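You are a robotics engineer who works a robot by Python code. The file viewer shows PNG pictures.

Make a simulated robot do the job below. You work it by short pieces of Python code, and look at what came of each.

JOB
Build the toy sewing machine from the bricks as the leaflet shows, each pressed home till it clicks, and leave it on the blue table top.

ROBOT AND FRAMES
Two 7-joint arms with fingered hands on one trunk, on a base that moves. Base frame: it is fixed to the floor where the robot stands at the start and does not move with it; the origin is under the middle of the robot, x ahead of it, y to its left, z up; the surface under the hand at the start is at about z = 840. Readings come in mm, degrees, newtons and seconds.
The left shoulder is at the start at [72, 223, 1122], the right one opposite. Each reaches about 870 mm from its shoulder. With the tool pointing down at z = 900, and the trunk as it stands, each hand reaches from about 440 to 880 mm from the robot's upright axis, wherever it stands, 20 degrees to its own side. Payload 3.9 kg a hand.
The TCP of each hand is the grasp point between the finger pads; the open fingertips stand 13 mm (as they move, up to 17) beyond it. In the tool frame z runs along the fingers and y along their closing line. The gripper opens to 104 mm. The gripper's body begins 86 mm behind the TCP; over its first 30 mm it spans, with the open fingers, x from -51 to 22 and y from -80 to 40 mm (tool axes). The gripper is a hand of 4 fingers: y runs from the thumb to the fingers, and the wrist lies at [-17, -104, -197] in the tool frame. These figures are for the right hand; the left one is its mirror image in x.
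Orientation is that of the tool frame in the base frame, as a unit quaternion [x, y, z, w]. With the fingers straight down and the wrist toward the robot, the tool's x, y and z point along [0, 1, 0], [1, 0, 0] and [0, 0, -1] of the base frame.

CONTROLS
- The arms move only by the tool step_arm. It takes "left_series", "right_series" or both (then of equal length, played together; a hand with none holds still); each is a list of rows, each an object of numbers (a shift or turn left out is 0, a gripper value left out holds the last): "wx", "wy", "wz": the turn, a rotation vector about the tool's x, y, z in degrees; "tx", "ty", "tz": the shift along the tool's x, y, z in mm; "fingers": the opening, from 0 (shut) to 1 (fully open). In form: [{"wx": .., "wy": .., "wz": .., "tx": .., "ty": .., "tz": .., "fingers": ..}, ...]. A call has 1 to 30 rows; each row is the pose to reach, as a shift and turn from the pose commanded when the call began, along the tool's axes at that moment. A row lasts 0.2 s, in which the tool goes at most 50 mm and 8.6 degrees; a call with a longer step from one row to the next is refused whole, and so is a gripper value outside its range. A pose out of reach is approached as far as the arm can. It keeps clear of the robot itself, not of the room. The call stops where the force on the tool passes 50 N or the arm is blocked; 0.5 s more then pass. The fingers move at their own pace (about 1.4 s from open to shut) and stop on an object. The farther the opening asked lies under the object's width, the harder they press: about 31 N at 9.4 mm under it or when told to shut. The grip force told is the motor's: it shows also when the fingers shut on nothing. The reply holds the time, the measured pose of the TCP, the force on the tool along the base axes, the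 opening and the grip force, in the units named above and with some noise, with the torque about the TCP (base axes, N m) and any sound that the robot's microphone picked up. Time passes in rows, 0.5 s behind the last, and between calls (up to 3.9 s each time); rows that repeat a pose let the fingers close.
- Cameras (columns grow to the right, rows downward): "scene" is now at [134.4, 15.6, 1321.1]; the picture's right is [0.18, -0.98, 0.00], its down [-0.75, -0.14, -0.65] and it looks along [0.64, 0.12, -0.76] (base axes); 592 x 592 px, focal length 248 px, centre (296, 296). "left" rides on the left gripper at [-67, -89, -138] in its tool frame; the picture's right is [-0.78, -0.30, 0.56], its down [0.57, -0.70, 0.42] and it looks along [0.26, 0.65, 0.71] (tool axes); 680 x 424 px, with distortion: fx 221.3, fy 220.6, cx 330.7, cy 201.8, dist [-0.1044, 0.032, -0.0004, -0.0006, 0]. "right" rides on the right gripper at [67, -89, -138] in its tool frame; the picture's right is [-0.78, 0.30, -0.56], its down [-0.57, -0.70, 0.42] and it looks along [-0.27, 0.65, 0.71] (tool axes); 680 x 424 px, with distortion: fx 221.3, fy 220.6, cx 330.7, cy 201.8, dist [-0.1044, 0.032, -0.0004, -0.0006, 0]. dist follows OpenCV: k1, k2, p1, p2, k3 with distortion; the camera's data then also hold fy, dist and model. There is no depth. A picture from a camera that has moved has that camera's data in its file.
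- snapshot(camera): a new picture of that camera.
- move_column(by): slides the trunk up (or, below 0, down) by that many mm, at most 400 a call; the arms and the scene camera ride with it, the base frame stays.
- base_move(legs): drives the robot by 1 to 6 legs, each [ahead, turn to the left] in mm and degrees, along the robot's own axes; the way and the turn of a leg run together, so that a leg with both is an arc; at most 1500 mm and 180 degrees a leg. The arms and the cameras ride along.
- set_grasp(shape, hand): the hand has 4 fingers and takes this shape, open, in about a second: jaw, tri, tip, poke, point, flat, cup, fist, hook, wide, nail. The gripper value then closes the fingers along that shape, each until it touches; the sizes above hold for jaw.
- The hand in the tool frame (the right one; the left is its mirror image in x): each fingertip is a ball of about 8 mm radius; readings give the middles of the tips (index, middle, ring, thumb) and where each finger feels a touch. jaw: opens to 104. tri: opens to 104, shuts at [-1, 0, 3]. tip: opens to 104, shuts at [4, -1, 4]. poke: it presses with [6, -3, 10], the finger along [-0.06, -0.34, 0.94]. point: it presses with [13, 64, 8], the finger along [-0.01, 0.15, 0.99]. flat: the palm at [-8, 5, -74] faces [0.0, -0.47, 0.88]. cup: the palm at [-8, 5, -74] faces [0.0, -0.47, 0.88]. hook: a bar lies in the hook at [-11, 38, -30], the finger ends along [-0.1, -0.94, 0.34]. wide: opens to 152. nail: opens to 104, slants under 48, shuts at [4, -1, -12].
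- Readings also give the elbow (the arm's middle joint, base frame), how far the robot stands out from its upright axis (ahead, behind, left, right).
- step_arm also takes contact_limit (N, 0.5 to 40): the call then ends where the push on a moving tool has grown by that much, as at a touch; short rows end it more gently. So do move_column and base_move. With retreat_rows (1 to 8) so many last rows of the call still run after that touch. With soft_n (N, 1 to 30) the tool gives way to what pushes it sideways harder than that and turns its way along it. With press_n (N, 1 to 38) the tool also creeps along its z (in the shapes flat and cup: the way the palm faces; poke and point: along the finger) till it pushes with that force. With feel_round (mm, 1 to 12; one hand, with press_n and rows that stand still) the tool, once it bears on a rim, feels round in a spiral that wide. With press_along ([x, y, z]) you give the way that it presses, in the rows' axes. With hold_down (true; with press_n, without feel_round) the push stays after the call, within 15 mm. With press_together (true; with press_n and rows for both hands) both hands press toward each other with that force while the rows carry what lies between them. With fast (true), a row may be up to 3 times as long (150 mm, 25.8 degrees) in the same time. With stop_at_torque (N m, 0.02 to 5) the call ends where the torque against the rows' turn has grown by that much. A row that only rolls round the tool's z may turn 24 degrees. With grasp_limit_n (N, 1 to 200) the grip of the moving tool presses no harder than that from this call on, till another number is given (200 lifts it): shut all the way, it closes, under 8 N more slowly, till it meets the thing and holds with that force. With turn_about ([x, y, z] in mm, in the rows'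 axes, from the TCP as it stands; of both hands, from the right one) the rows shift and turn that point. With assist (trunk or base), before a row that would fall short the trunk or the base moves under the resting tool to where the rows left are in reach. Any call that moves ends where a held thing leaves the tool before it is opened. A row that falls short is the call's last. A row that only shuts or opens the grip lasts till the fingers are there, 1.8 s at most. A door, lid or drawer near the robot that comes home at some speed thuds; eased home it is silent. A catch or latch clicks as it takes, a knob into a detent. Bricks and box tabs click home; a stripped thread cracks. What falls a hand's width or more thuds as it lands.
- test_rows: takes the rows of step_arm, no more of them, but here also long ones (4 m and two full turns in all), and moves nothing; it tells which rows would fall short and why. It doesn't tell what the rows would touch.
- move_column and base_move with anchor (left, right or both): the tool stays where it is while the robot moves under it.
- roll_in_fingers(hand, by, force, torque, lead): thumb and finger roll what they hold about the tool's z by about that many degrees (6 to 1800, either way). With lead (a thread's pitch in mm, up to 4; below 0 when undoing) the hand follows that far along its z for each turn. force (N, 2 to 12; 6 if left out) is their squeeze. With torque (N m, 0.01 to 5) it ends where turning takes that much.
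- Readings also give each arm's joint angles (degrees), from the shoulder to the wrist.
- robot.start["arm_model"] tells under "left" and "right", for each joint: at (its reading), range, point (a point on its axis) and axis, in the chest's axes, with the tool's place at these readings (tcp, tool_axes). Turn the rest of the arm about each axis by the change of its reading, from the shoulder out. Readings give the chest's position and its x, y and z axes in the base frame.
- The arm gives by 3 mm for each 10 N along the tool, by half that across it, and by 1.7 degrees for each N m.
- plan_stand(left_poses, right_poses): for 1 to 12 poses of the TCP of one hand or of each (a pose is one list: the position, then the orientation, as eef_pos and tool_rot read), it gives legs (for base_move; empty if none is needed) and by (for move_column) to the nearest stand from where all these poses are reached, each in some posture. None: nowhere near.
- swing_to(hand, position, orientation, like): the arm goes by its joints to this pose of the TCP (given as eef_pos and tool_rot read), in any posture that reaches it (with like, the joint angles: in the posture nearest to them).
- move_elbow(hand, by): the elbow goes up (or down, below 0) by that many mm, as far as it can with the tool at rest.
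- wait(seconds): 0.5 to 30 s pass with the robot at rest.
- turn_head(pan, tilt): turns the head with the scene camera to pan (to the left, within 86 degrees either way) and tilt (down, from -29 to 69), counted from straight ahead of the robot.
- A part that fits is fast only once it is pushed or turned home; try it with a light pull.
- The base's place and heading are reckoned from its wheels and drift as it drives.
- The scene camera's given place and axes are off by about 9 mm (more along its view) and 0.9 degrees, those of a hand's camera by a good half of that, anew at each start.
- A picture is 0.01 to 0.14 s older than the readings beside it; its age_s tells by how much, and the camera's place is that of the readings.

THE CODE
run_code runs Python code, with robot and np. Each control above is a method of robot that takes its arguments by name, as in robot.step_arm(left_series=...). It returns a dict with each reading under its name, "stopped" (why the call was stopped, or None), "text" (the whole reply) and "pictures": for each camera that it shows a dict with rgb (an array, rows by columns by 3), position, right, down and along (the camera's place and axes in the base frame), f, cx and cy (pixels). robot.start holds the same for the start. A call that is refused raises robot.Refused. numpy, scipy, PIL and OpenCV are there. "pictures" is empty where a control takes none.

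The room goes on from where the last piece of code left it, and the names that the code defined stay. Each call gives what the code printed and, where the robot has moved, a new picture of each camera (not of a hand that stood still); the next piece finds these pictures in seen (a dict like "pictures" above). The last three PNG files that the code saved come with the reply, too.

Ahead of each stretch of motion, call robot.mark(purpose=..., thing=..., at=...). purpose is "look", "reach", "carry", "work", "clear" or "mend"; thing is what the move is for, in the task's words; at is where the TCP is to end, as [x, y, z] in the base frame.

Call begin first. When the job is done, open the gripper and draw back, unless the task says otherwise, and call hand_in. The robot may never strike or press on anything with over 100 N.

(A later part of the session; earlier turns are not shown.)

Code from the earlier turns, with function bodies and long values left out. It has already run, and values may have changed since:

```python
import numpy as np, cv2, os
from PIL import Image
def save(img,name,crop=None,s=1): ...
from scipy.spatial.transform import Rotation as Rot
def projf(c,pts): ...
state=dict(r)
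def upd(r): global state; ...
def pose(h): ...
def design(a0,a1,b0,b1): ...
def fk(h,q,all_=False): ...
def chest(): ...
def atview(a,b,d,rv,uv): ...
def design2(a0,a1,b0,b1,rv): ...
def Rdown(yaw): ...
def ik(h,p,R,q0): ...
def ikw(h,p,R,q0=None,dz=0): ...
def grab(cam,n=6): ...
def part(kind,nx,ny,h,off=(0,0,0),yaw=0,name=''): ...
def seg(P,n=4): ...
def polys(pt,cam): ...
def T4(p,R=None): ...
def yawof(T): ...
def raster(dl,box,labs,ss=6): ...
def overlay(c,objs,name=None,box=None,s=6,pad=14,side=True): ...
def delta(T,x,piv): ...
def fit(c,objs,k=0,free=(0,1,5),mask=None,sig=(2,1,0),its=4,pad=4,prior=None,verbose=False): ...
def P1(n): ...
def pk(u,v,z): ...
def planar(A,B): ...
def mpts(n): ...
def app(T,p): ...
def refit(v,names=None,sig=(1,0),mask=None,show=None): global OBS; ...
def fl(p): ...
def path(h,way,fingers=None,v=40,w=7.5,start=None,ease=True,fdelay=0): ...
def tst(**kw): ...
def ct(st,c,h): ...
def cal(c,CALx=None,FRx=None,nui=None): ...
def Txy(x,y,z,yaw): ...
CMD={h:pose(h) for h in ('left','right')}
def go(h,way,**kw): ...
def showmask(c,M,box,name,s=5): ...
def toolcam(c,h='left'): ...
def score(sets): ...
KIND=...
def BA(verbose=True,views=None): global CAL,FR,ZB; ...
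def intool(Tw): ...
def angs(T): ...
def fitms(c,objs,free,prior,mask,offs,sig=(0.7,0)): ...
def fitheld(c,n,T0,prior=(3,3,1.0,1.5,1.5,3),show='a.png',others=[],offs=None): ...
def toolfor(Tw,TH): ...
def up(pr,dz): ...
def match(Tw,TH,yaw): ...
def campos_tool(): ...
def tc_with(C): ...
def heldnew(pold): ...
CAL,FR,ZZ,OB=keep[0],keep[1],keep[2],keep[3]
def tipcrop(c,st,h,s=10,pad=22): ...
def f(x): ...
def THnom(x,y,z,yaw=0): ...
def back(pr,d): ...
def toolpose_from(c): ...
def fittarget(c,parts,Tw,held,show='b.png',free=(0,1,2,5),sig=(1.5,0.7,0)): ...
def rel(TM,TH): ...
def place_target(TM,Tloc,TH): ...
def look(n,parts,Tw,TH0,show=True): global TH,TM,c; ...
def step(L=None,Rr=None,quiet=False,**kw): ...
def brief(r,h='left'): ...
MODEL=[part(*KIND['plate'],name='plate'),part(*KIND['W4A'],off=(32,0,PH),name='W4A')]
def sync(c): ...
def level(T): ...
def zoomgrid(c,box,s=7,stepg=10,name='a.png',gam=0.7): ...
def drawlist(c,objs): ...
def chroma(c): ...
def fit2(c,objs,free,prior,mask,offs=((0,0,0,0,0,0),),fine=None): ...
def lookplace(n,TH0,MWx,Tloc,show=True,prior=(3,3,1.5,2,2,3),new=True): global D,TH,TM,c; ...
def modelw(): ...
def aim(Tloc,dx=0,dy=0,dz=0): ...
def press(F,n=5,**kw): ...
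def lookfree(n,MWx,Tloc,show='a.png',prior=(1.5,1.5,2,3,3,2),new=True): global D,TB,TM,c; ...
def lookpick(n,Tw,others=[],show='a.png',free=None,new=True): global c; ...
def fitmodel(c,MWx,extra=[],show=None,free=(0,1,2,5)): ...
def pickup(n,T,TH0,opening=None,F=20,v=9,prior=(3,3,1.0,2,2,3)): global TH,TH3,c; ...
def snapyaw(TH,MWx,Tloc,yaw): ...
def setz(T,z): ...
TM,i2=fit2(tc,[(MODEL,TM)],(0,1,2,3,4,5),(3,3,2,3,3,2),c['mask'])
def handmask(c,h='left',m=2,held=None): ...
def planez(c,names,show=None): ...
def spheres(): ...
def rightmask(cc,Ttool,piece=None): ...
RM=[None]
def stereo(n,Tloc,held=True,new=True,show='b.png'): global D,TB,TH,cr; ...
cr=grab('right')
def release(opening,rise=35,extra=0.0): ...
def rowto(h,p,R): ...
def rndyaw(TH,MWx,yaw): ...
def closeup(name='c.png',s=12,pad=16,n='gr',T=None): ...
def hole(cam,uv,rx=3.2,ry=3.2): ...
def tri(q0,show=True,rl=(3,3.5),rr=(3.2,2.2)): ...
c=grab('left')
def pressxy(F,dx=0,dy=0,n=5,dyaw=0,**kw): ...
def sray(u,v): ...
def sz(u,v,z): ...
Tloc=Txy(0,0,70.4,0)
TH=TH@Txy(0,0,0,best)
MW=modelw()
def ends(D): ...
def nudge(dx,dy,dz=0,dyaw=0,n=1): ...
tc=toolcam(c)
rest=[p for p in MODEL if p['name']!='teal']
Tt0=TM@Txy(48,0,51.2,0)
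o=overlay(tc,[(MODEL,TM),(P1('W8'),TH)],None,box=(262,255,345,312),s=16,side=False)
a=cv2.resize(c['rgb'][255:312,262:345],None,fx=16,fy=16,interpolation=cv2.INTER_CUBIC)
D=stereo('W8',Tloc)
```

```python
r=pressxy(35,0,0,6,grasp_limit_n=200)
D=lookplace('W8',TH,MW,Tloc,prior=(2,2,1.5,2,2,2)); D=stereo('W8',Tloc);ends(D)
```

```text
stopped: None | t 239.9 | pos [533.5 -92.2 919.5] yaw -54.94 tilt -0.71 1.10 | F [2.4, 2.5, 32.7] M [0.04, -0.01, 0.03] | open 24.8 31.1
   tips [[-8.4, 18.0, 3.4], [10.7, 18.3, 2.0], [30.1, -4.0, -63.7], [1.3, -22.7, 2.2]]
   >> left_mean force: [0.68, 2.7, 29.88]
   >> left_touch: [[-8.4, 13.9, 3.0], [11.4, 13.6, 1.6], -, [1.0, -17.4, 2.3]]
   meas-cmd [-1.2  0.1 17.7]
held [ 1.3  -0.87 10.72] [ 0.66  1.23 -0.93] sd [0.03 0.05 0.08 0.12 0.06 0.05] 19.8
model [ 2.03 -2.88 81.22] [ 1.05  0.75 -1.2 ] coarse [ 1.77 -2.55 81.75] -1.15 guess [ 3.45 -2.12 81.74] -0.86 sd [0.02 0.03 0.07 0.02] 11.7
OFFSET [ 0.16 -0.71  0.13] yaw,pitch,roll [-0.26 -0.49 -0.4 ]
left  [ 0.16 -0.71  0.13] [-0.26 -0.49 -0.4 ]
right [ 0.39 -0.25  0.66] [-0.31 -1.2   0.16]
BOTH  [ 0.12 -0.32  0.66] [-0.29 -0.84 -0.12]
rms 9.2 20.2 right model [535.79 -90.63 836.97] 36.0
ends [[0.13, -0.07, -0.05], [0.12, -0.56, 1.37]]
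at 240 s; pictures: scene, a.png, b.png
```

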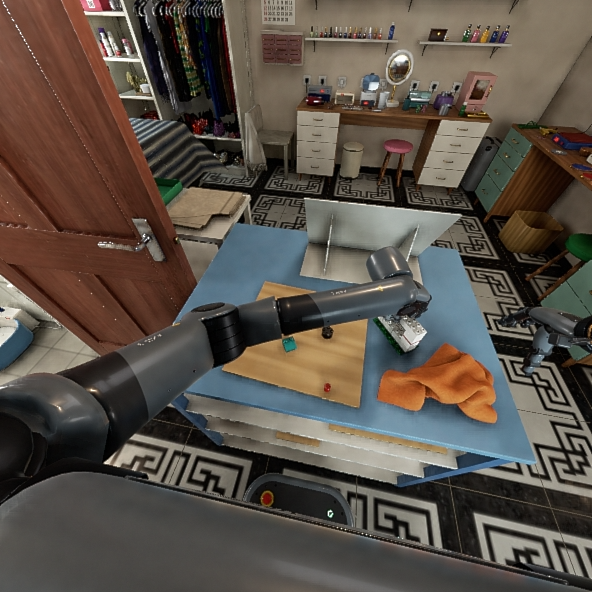

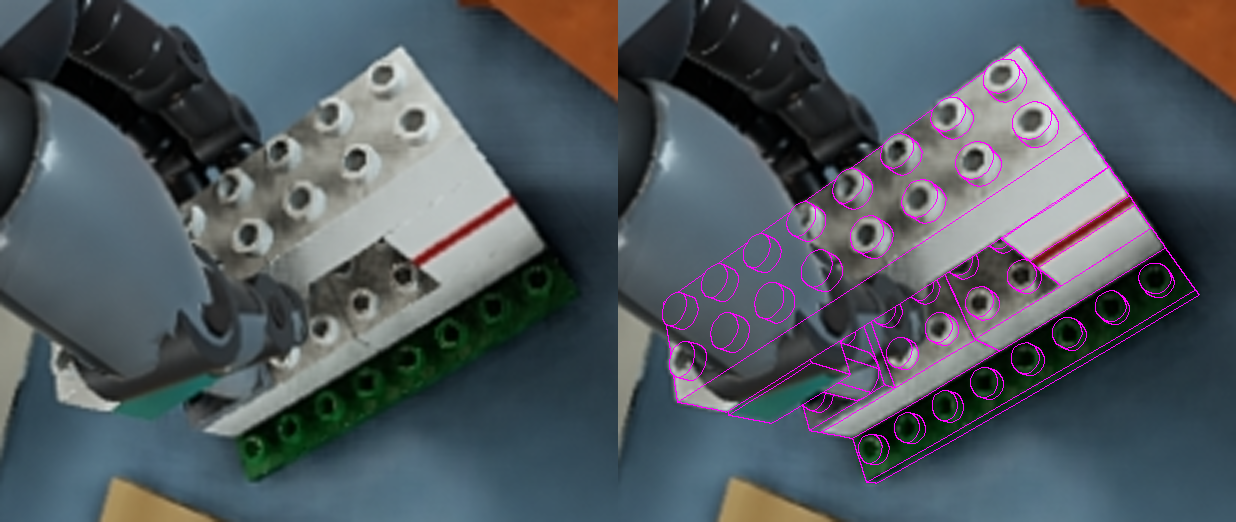

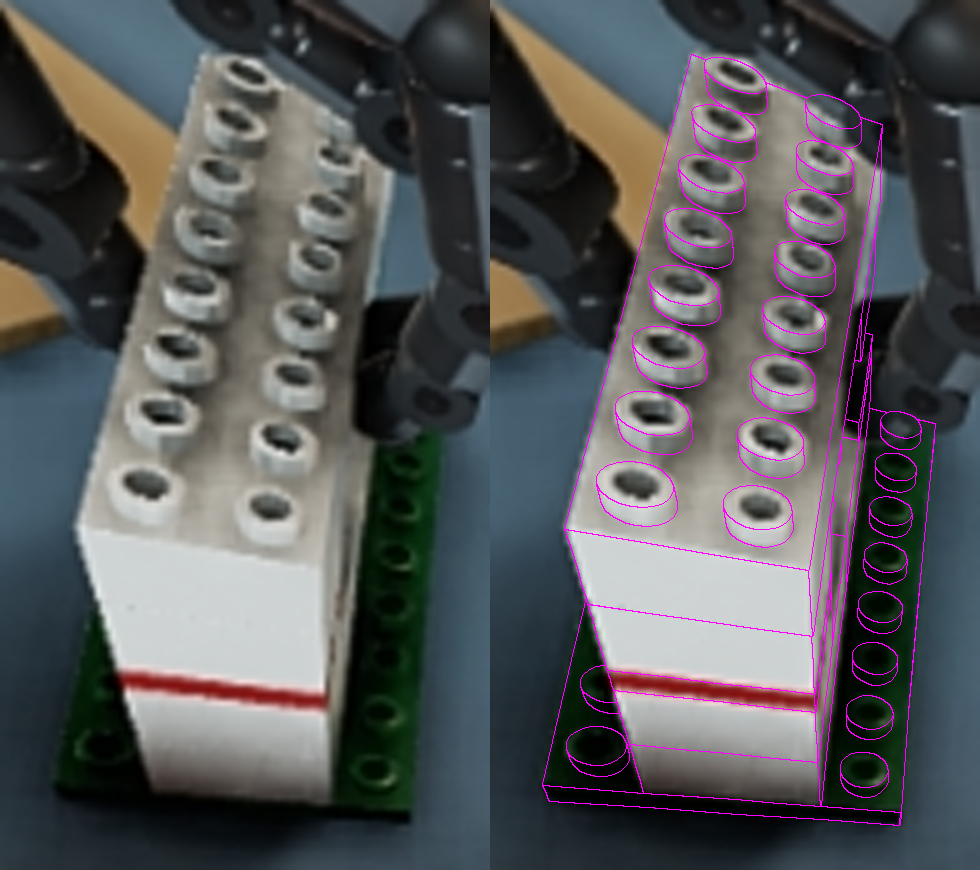

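```python
save(c['rgb'],'a.png',(258,255,345,320),15)
o=overlay(toolcam(c),[(MODEL,TM),(P1('W8'),TM@Tloc)],None,box=(258,255,345,320),s=15,side=False);Image.fromarray(o).save('b.png')
cs=grab('scene');save(cs['rgb'],'c.png',(360,270,450,370),11)
```

```text
at 240 s; pictures: a.png, b.png, c.png
```

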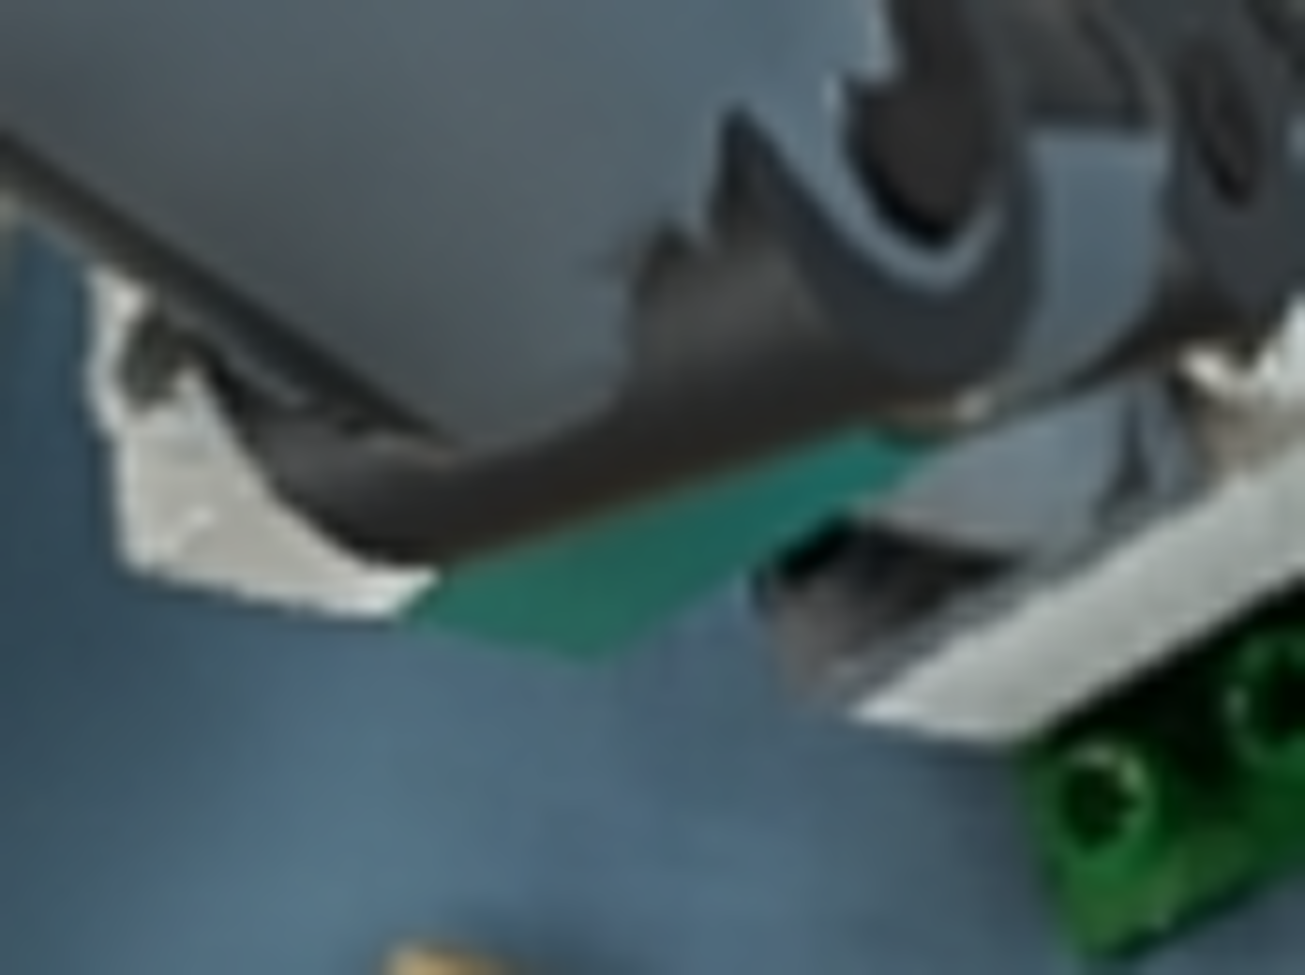

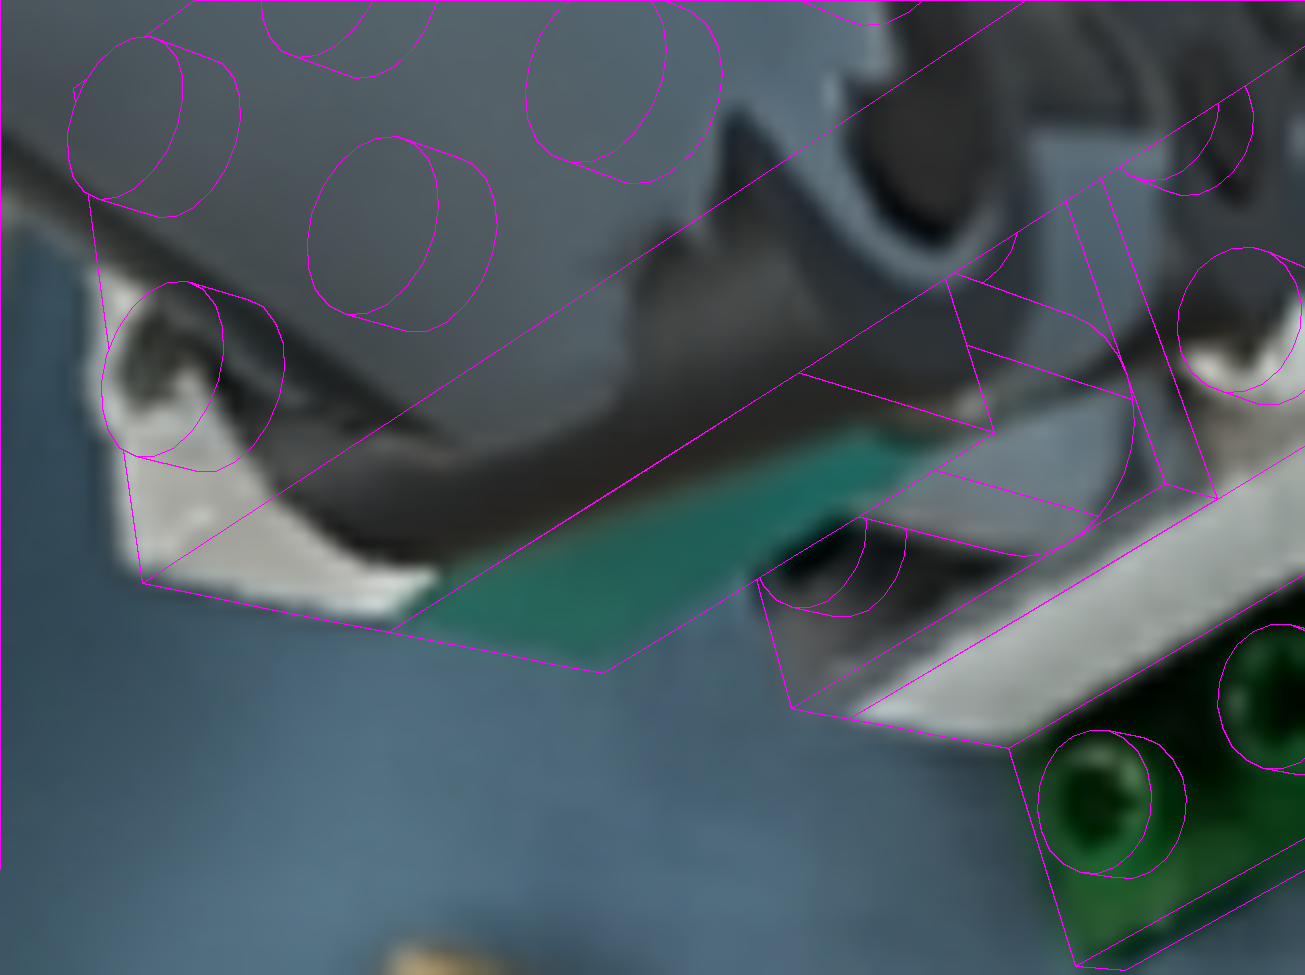

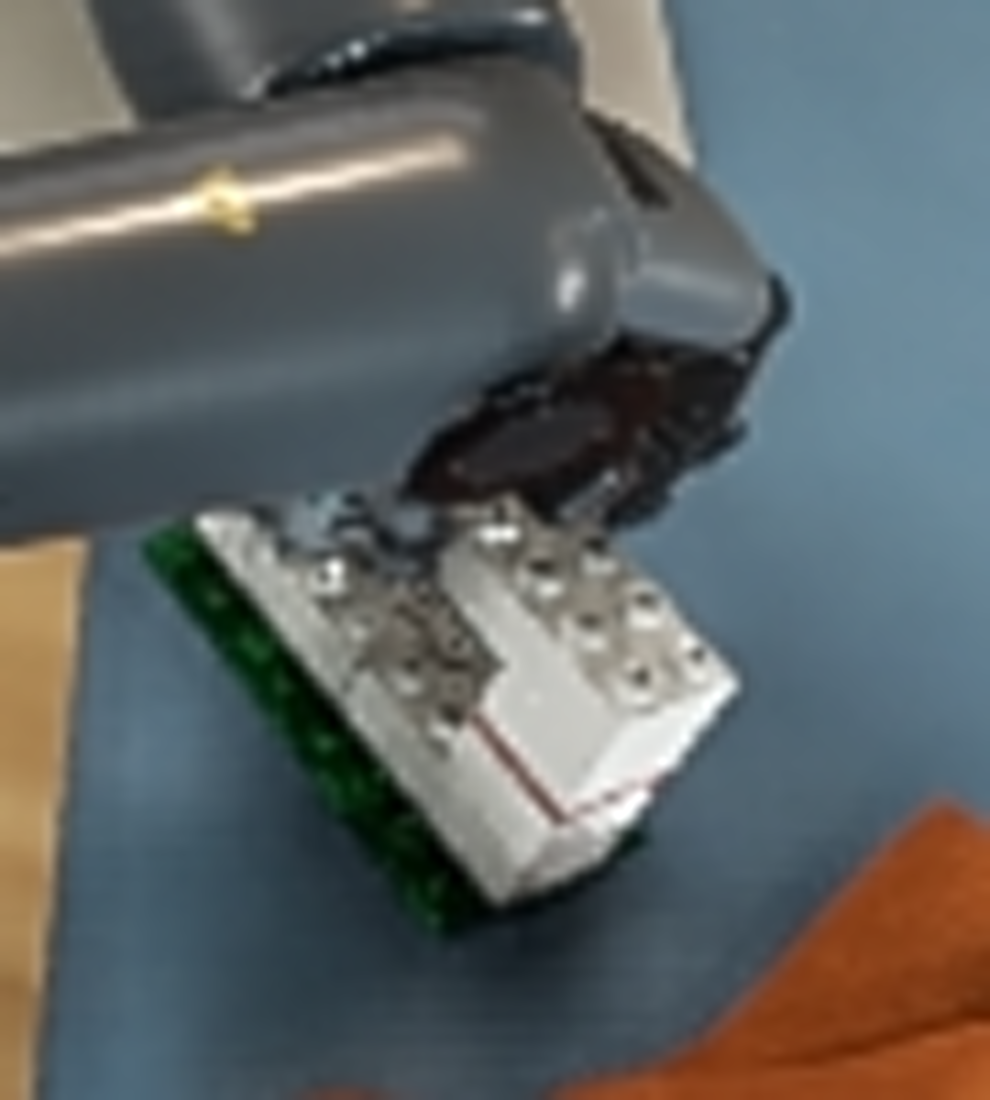

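```python
MW=level(T4(*pose('left'))@TM);MW[2,3]=838.4;print(MW[:3,3],yawof(MW))
robot.mark(purpose='work',thing='white 2x8 brick',at=fl(app(MW,[0,9,70.4+33])[0]))
p,R=CMD['left'];dz=pose('left')[0][2]-p[2]+2.0
def row(d,dy=0,**k):
    v=R.inv().apply(np.array([0,0,d])+MW[:3,:3]@[0,dy,0]);return dict(tx=float(v[0]),ty=float(v[1]),tz=float(v[2]),**k)
o=36/104
rows=[row(dz*0.55),row(dz),row(dz,fingers=o),row(dz+5,fingers=o),row(dz+18,fingers=o),row(dz+30,fingers=o),row(dz+33,3,fingers=0.02),row(dz+33,7,fingers=0.02),row(dz+32,8.8,fingers=0.02)]
r=step(rows)
c=grab('left');sync(c);c['mask']=handmask(c)
TM0=np.linalg.inv(T4(*CMD['left']))@MW
both=MODEL+[part(*KIND['W8'],off=(0,0,70.4),name='W8')]
TM,i2=fit2(toolcam(c),[(both,TM0)],(0,1,2,5),(5,5,1.5,.5,.5,1.5),c['mask'])
print('tips in model',np.round(app(np.linalg.inv(TM),np.array(state['left_fingertips'])),1).tolist(),i2['rms'])
overlay(toolcam(c),[(both,TM)],'a.png',s=6);
```

```text
[533.6 -90.5 838.4] 36.257406111764844
stopped: None | t 243.0 | pos [527.1 -84.8 950.8] yaw -54.83 tilt -1.31 -0.05 | F [0.7, -0.4, -0.3] M [-0.02, -0.01, 0.0] | open 16.5 0.1
   tips [[-7.8, 15.9, 4.3], [10.8, 12.0, 3.6], [30.0, -6.9, -53.8], [0.6, -18.4, 3.4]]
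   meas-cmd [-2.4  0.4 -2.7]
tips in model [[-7.5, -7.6, 108.2], [11.2, -4.0, 108.5], [32.0, 14.5, 165.5], [1.5, 26.6, 108.9]] 14.68437305246795
at 243 s; pictures: scene, right, left, a.png
```

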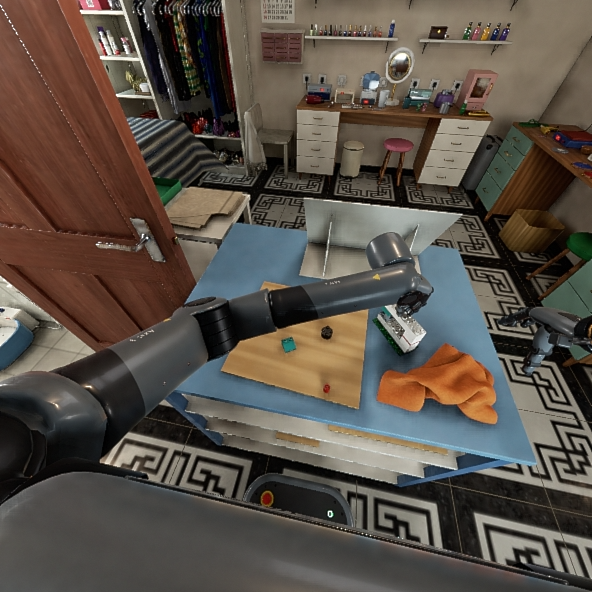

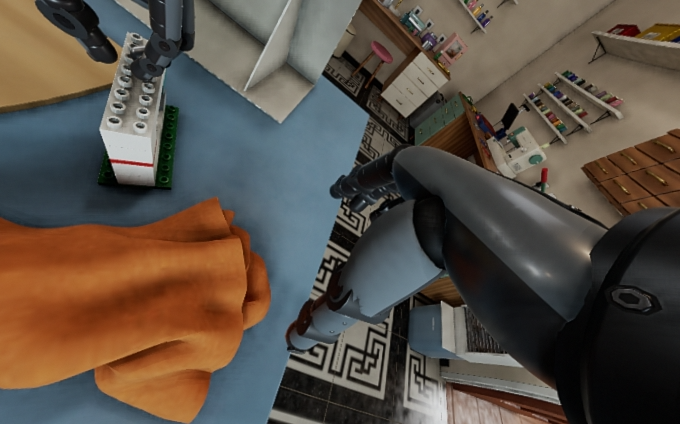

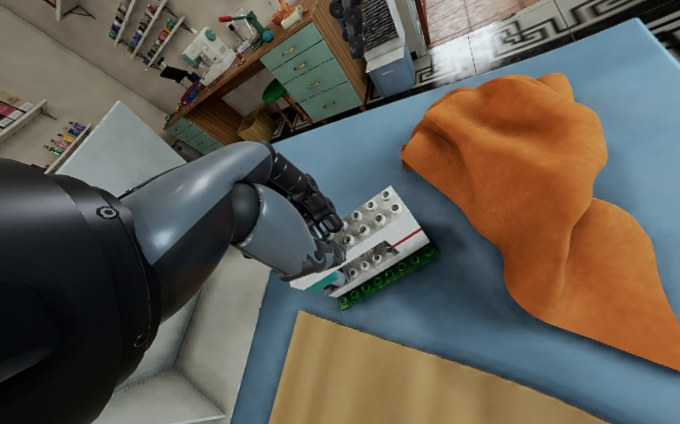

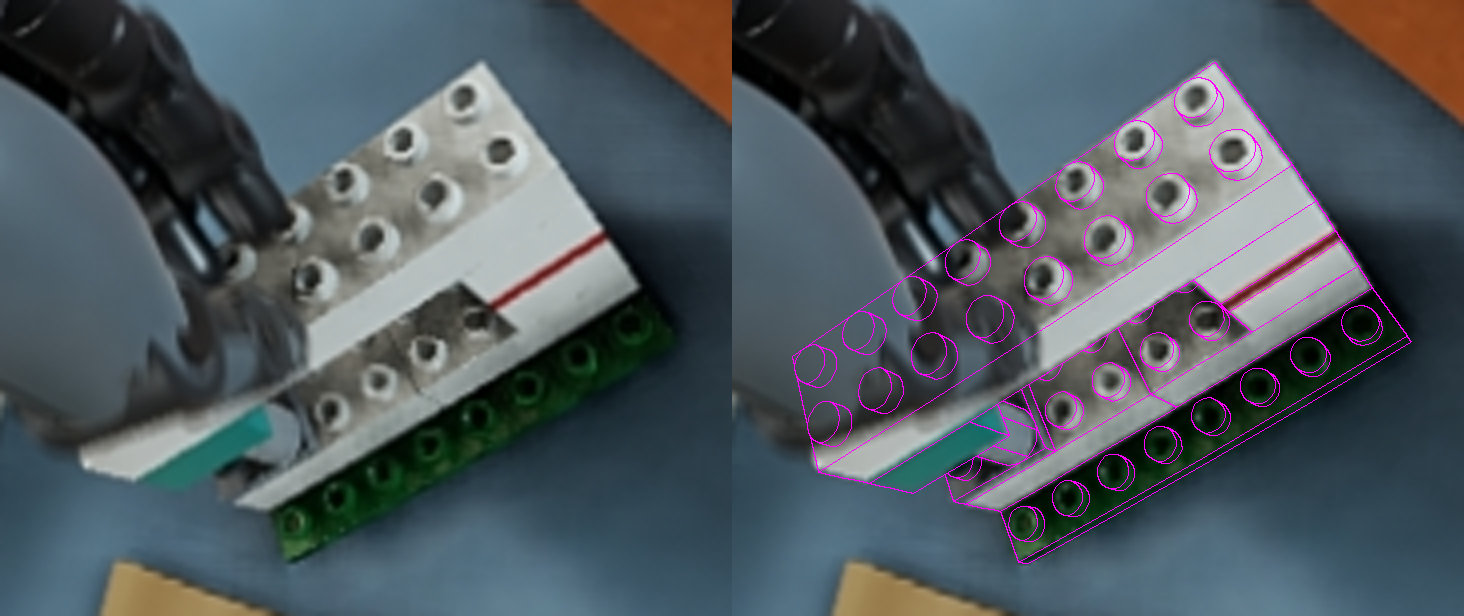

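```python
r=pressxy(38,0,0,8)
c=grab('left');c['mask']=handmask(c)
TM0=np.linalg.inv(T4(*pose('left')))@MW
TM,i2=fit2(toolcam(c),[(both,TM0)],(0,1,2,5),(5,5,1.5,.5,.5,1.5),c['mask'])
print('tips in model',np.round(app(np.linalg.inv(TM),np.array(state['left_fingertips'])),1).tolist(),i2['rms'])
overlay(toolcam(c),[(both,TM)],'a.png',s=6);
```

```text
stopped: None | t 245.5 | pos [530.2 -84.1 941.3] yaw -54.97 tilt -0.44 1.78 | F [1.0, 5.9, 37.4] M [-0.12, -0.35, -0.02] | open 3.9 0.0
   tips [[-7.0, 4.3, 2.4], [11.3, 6.4, 2.5], [30.0, -6.9, -53.8], [0.3, -10.6, 3.5]]
   >> left_mean force: [1.3, 2.76, 23.11]
   >> left_touch: [[-7.9, 9.2, 7.8], [8.3, 7.8, 7.8], -, [1.9, -8.0, 8.8]]
   >> heard: click
   meas-cmd [ 1.8  0.3 20.2]
tips in model [[-6.7, 2.1, 100.0], [11.6, -0.3, 99.8], [31.0, 14.4, 155.6], [0.8, 16.8, 98.4]] 15.057378159965989
at 245 s; pictures: scene, right, left, a.png
```

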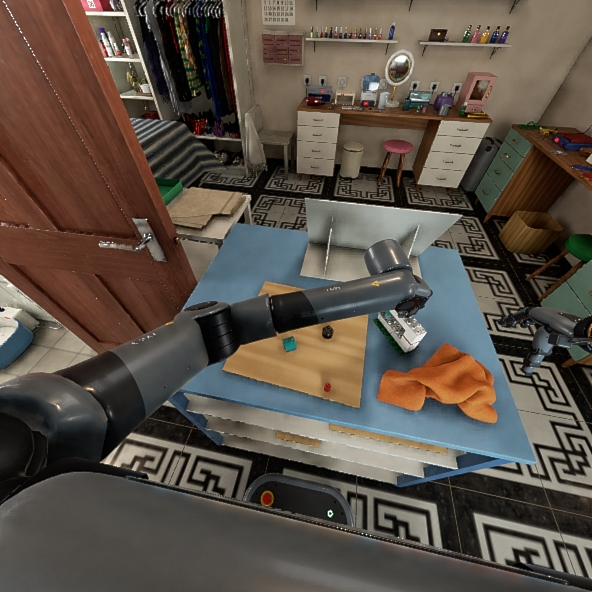

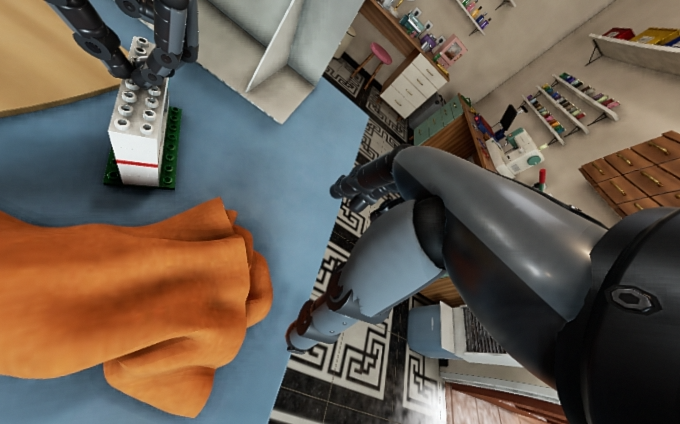

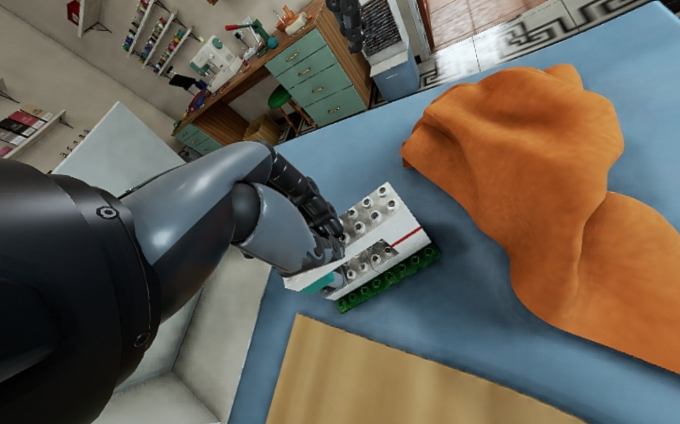

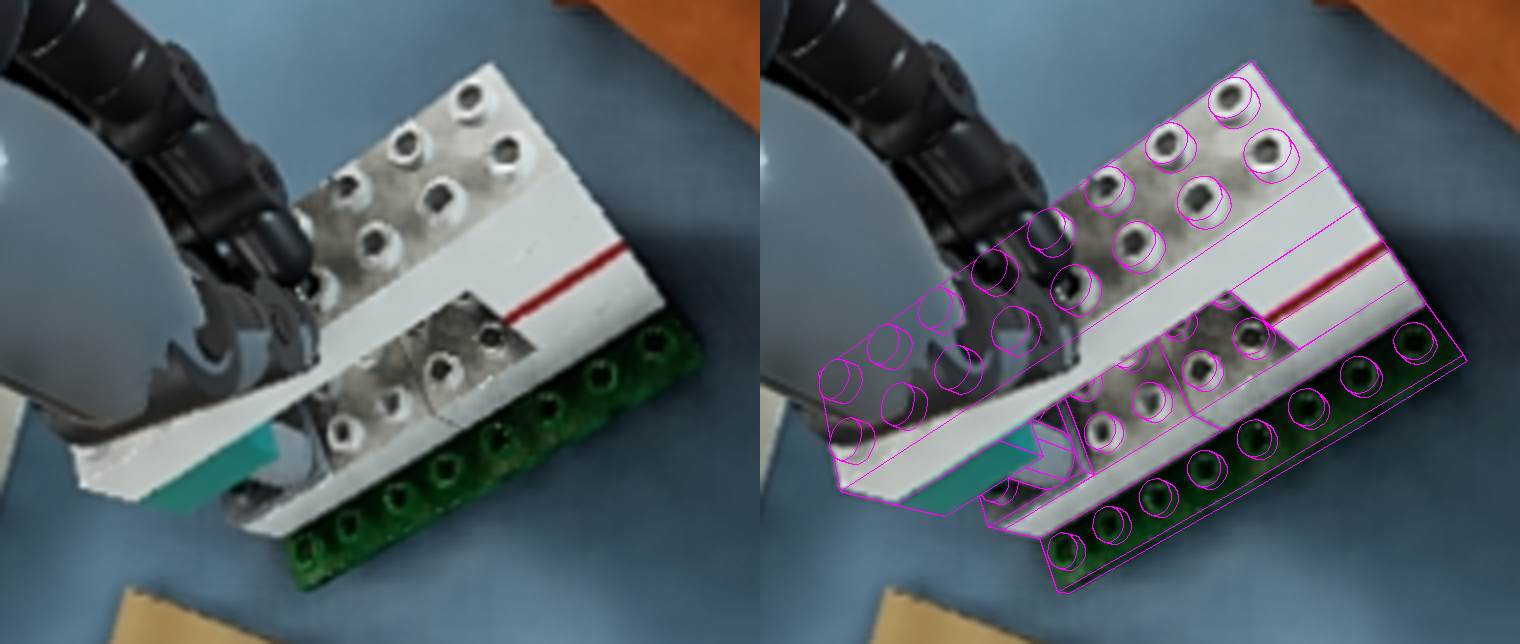

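```python
MW=level(T4(*pose('left'))@TM);MW[2,3]=838.4;print(MW[:3,3],yawof(MW))
MODEL.append(part(*KIND['W8'],off=(0,0,70.4),name='W8'))
print([l for l in r['text'].split('\n') if 'heard' in l or 'allow' in l or 'trunk' in l])
print([j['range'] for j in robot.start['arm_model']['left']['joints']] if 'joints' in robot.start['arm_model']['left'] else robot.start['arm_model']['left'])
def rows_long(h,way):
    out=[];R0=CMD[h][1]
    for p,R in way:out.append(rowto(h,p,R))
    return out
ps=np.array([420.9,192.9,861.])
for yaw in (-150,-180,-200,-220,-234):
    ys=np.linspace(-55,yaw,5)
    way=[(np.array([500,-20,965.]),Rdown(ys[0])),(np.array([460,90,950.]),Rdown(ys[1])),(np.array([430,170,930.]),Rdown(ys[2])),(ps+[0,0,50],Rdown(ys[3])),(ps+[0,0,30],Rdown(ys[4])),(ps,Rdown(ys[4]))]
    print(yaw,robot.test_rows(left_series=rows_long('left',way))['text'][:600])
```

```text
[533.6 -89.4 838.4] 36.01027874975899
["left joints allow a turn about the tool's z of: [50.0, -70.0]", 'trunk travel left (down, up): [-707.0, 233.0]', 'heard: click']
{'at': [6.94, 76.65, 36.33, 125.33, 82.52, -101.4, 28.84], 'range': [[-66.0, 170.0], [-23.0, 147.0], [-147.0, 147.0], [2.0, 144.0], [-164.0, 164.0], [-115.0, 115.0], [-172.0, 172.0]], 'point': [[69.8, 153.4, 0.1], [72.3, 222.9, 0.2], [77.6, 307.2, -19.5], [112.0, 507.2, -45.6], [188.1, 481.1, 33.9], [343.1, 425.4, 208.1], [376.2, 425.4, 164.2]], 'axis': [[0.0, -0.9553, -0.2956], [0.9927, -0.0357, 0.1155], [-0.0614, -0.9719, 0.2272], [0.6719, -0.2086, -0.7106], [-0.5666, 0.4731, -0.6746], [-0.3854, -0.8759, -0.2904], [-0.6019, 0.0, 0.7986]], 'slides': [False, False, False, False, False, False, False], 'tcp': [447.6, 408.6, 11.6], 'tool_axes': [[0.0002, 1.0, 0.0001], [1.0, -0.0002, 0.0001], [0.0001, 0.0001, -1.0]]}
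-150 every row is in reach
left fingertips at the last pose, as now bent (base frame): [[414.0, 197.0, 855.0], [422.0, 181.0, 855.0], [443.0, 171.0, 911.0], [430.0, 199.0, 854.0]]
-180 every row is in reach
left fingertips at the last pose, as now bent (base frame): [[417.0, 201.0, 855.0], [416.0, 183.0, 855.0], [429.0, 164.0, 911.0], [432.0, 194.0, 854.0]]
-200 every row is in reach
left fingertips at the last pose, as now bent (base frame): [[419.0, 202.0, 855.0], [412.0, 185.0, 855.0], [418.0, 163.0, 911.0], [431.0, 190.0, 854.0]]
-220 every row is in reach
left fingertips at the last pose, as now bent (base frame): [[422.0, 202.0, 855.0], [410.0, 189.0, 855.0], [408.0, 166.0, 911.0], [429.0, 187.0, 854.0]]
-234 every row is in reach
left fingertips at the last pose, as now bent (base frame): [[425.0, 202.0, 855.0], [409.0, 192.0, 855.0], [401.0, 170.0, 911.0], [428.0, 186.0, 854.0]]
at 245 s; pictures: scene
```

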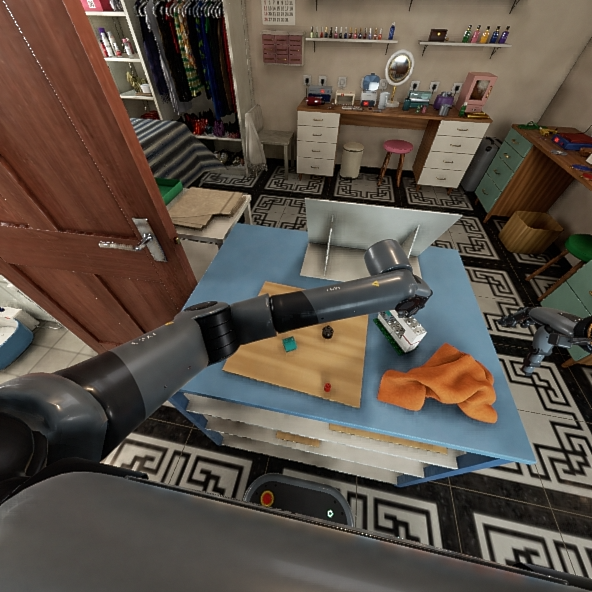

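```python
OB['slope']=T4(np.array([420.9,192.9,845.]),Rot.from_euler('z',36.3,degrees=True).as_matrix())
TH0=THnom(-3.7,0.3,17.0,11.7)@Txy(0,0,0,180)@Txy(-5,0,0,0)
Tw=OB['slope'];g=toolfor(Tw,TH0);y=g[1].apply([0,1,0]);print(g[0],np.degrees(np.arctan2(y[1],y[0])))
Tloc=Txy(48,0,89.6,180);gp=toolfor(MW@Tloc,TH0);y=gp[1].apply([0,1,0]);print(gp[0],np.degrees(np.arctan2(y[1],y[0])))
cr=grab('right');cc=cal(cr)
pts=app(MW,[[64,16,95],[40,8,123],[32,-16,118],[-8,8,120],[-64,16,120],[-64,32,0],[64,-32,0]])
for d in [(0,0,0),(0,0,25),(0,15,25),(0,20,15),(10,20,30),(0,30,20)]:
    c2=dict(cc);c2['position']=np.array(cc['position'])+d
    print(d,tst(right_series=[rowto('right',CMD['right'][0]+d,CMD['right'][1])]),projf(c2,pts).round().astype(int).tolist())
q=np.array(state['left_joint angles'])
for p,yw in (((500,-20,965),-70),((470,70,955),-110),((445,140,940),-150),((428,180,920),-190),(g[0]+[0,0,30],-222),(g[0],-222)):
    q,e,m=ikw('left',p,Rdown(yw),q);print(yw,q.round(),round(e,3),round(m,1))
```

```text
[422.7 192.9 862. ] 138.00000000000003
[570.7 -61.2 945. ] -42.289721250241016
(0, 0, 0) every row is in reach [[128, 29], [132, 17], [165, 41], [123, 54], [93, 100], [101, 185], [180, 112]]
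(0, 0, 25) every row is in reach [[132, 53], [136, 45], [165, 65], [128, 80], [102, 126], [107, 196], [179, 124]]
(0, 15, 25) every row is in reach [[145, 63], [151, 56], [178, 74], [144, 92], [121, 138], [119, 203], [187, 130]]
(0, 20, 15) every row is in reach [[149, 58], [155, 50], [183, 69], [148, 86], [125, 133], [122, 202], [191, 127]]
(10, 20, 30) every row is in reach [[142, 73], [147, 67], [175, 85], [140, 104], [116, 153], [117, 214], [185, 137]]
(0, 30, 20) every row is in reach [[158, 68], [165, 62], [191, 80], [159, 98], [138, 146], [131, 209], [196, 134]]
-70 [ 59.  25. -62.  95.  64. -59.   1.] 0.009 48.5
-110 [ 62.  36. -61.  92. 100. -69. -53.] 0.001 45.7
-150 [ 72.  38. -73.  85. 117. -87. -96.] 0.003 28.5
-190 [  82.   35.  -90.   85.  119.  -95. -130.] 0.005 20.0
-222 [  86.   31. -100.   90.  109.  -95. -152.] 0.006 19.5
-222 [  83.   28. -101.   87.  106.  -94. -153.] 0.006 18.8
at 245 s; pictures: scene
```

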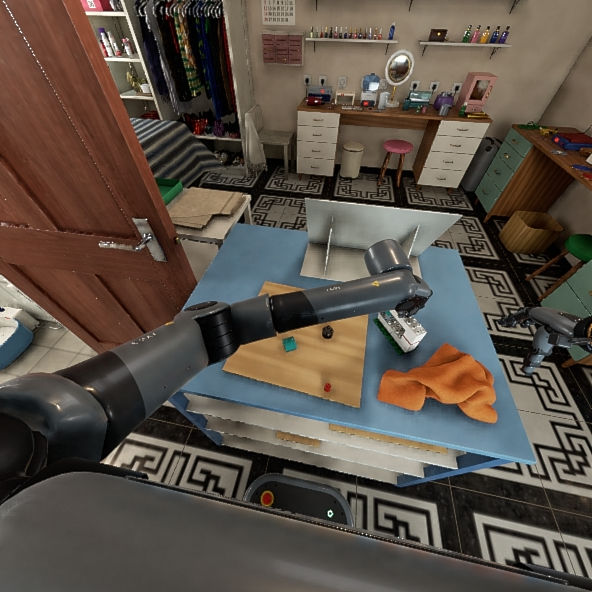

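```python
robot.mark(purpose='clear',thing='white 2x8 brick',at=fl(pose('left')[0]+[0,0,20]))
R=CMD['left'][1]
def rowz(d,**k):
    v=CMD['left'][1].inv().apply([0,0,d]);return dict(tx=float(v[0]),ty=float(v[1]),tz=float(v[2]),**k)
r=step([rowz(12),rowz(24),rowz(36),rowz(44)])
CMD['left']=pose('left')
robot.mark(purpose='reach',thing='teal 2x2 slope brick',at=fl(g[0]))
r=upd(robot.set_grasp(shape='tip',hand='left'));brief(r)
L=go('left',[(np.array([495,-10,962.]),Rdown(-80)),(np.array([462,85,945.]),Rdown(-125)),(np.array([438,155,925.]),Rdown(-170)),(g[0]+[0,-2,40],Rdown(-210)),up(g,28)],v=40,w=8.0,fingers=46/104)
Rr=go('right',[(CMD['right'][0]+[0,0,20],CMD['right'][1])],v=4)
print(len(L))
r=step(L,Rr);RM[0]=None
print(state['left_joint angles'],state['left_elbow'])
T=lookpick('slope',Tw)
```

```text
stopped: None | t 246.8 | pos [529.3 -82.7 961.5] yaw -54.83 tilt -1.12 0.13 | F [-1.3, 0.4, 0.7] M [0.02, -0.04, -0.02] | open 3.4 0.0
   tips [[-7.2, 10.7, 4.5], [11.5, 9.8, 5.0], [30.0, -6.9, -53.8], [0.3, -10.6, 3.5]]
   >> heard: pop, pop
   meas-cmd [ 0.9  1.7 -3.6]
stopped: None | t 247.7 | pos [528.1 -84.5 960.6] yaw -54.73 tilt -1.16 -0.13 | F [0.5, -0.5, -0.8] M [0.03, -0.01, -0.01] | open 94.0 0.1
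   tips [[-11.6, 53.7, 4.3], [10.3, -3.0, -44.9], [30.0, -6.9, -53.8], [0.8, -59.9, 1.3]]
25
stopped: None | t 253.4 | pos [423.3 192.  890.4] yaw 137.90 tilt 0.06 0.15 | F [0.5, -0.1, 0.3] M [0.02, -0.02, 0.02] | open 45.4 0.1
   tips [[-8.8, 29.7, 4.1], [10.3, -3.0, -44.9], [30.0, -6.9, -53.8], [-0.6, -31.8, 2.9]]
   meas-cmd [ 0.6 -0.9  0.4]
stopped: None | t 253.4 | pos [ 466.3 -306.8  998.5] yaw 0.24 tilt 0.08 -0.08 | F [-0.1, -0.7, -0.5] M [0.01, 0.01, 0.02] | open 103.7 0.1
   tips [[11.9, 57.9, 2.7], [-10.9, 60.0, 3.9], [-34.9, 60.3, -0.3], [-0.1, -59.7, 1.1]]
   meas-cmd [ 1.3 -1.8 -1.5]
[76.4, 32.9, -88.6, 92.3, 99.8, -103.7, -149.6] [315.7, 387.6, 1218.3]
pick slope [ 2.06  7.98 47.03] [   0.13    0.21 -168.03] vs [ 0.96  3.01 45.58] [   0.13    0.21 -168.43] sd [0.1  0.18 0.25 0.28] 8.0
at 253 s; pictures: scene, right, left, a.png
```

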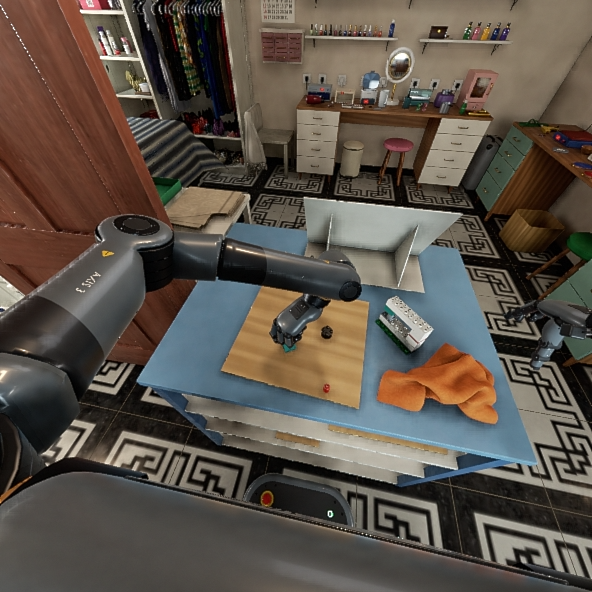

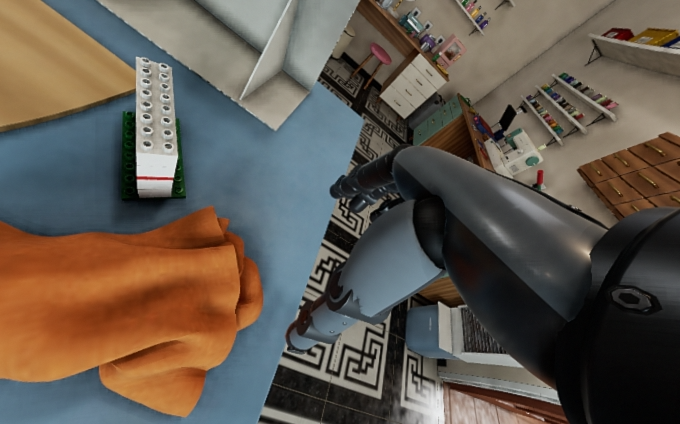

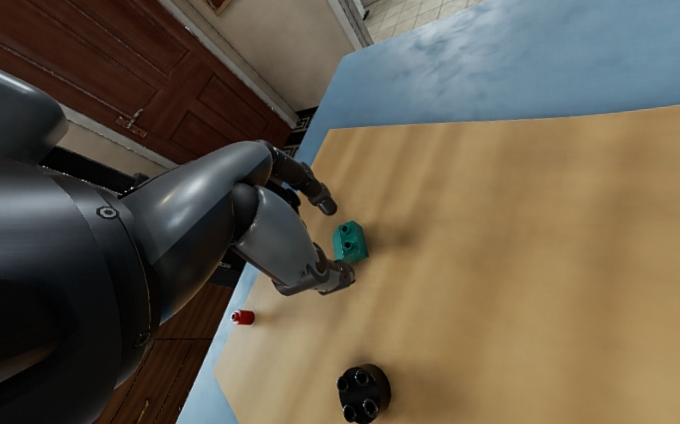

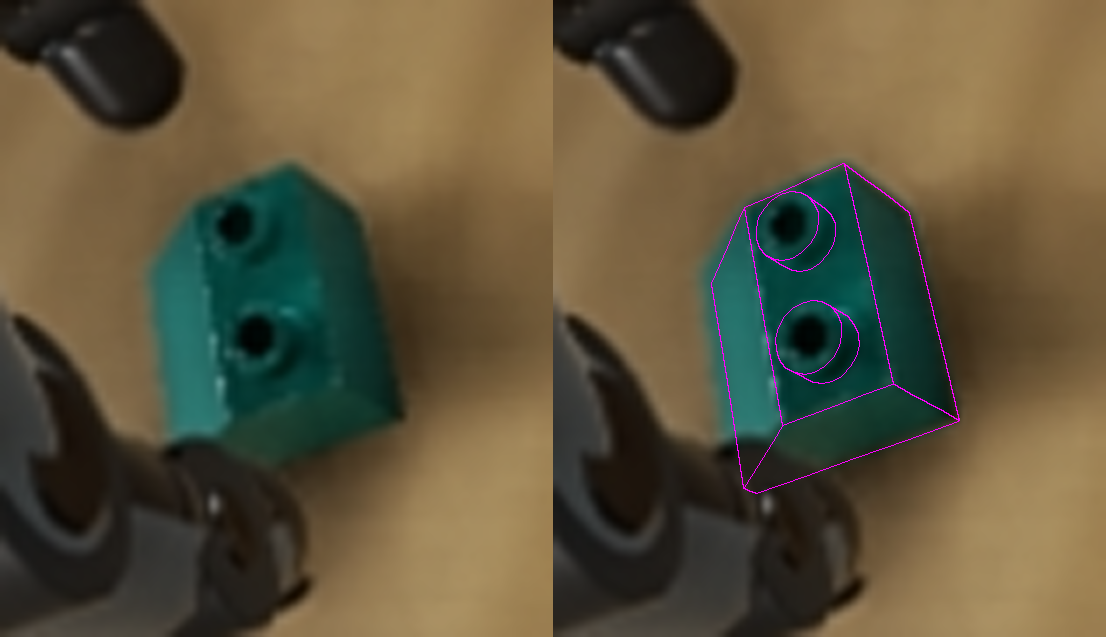

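```python
cr=grab('right',10);cs=grab('scene',10)
save(cr['rgb'],'a.png',(100,40,210,215),7)
save(cs['rgb'],'b.png',(360,280,450,370),13)
```

```text
at 253 s; pictures: a.png, b.png
```

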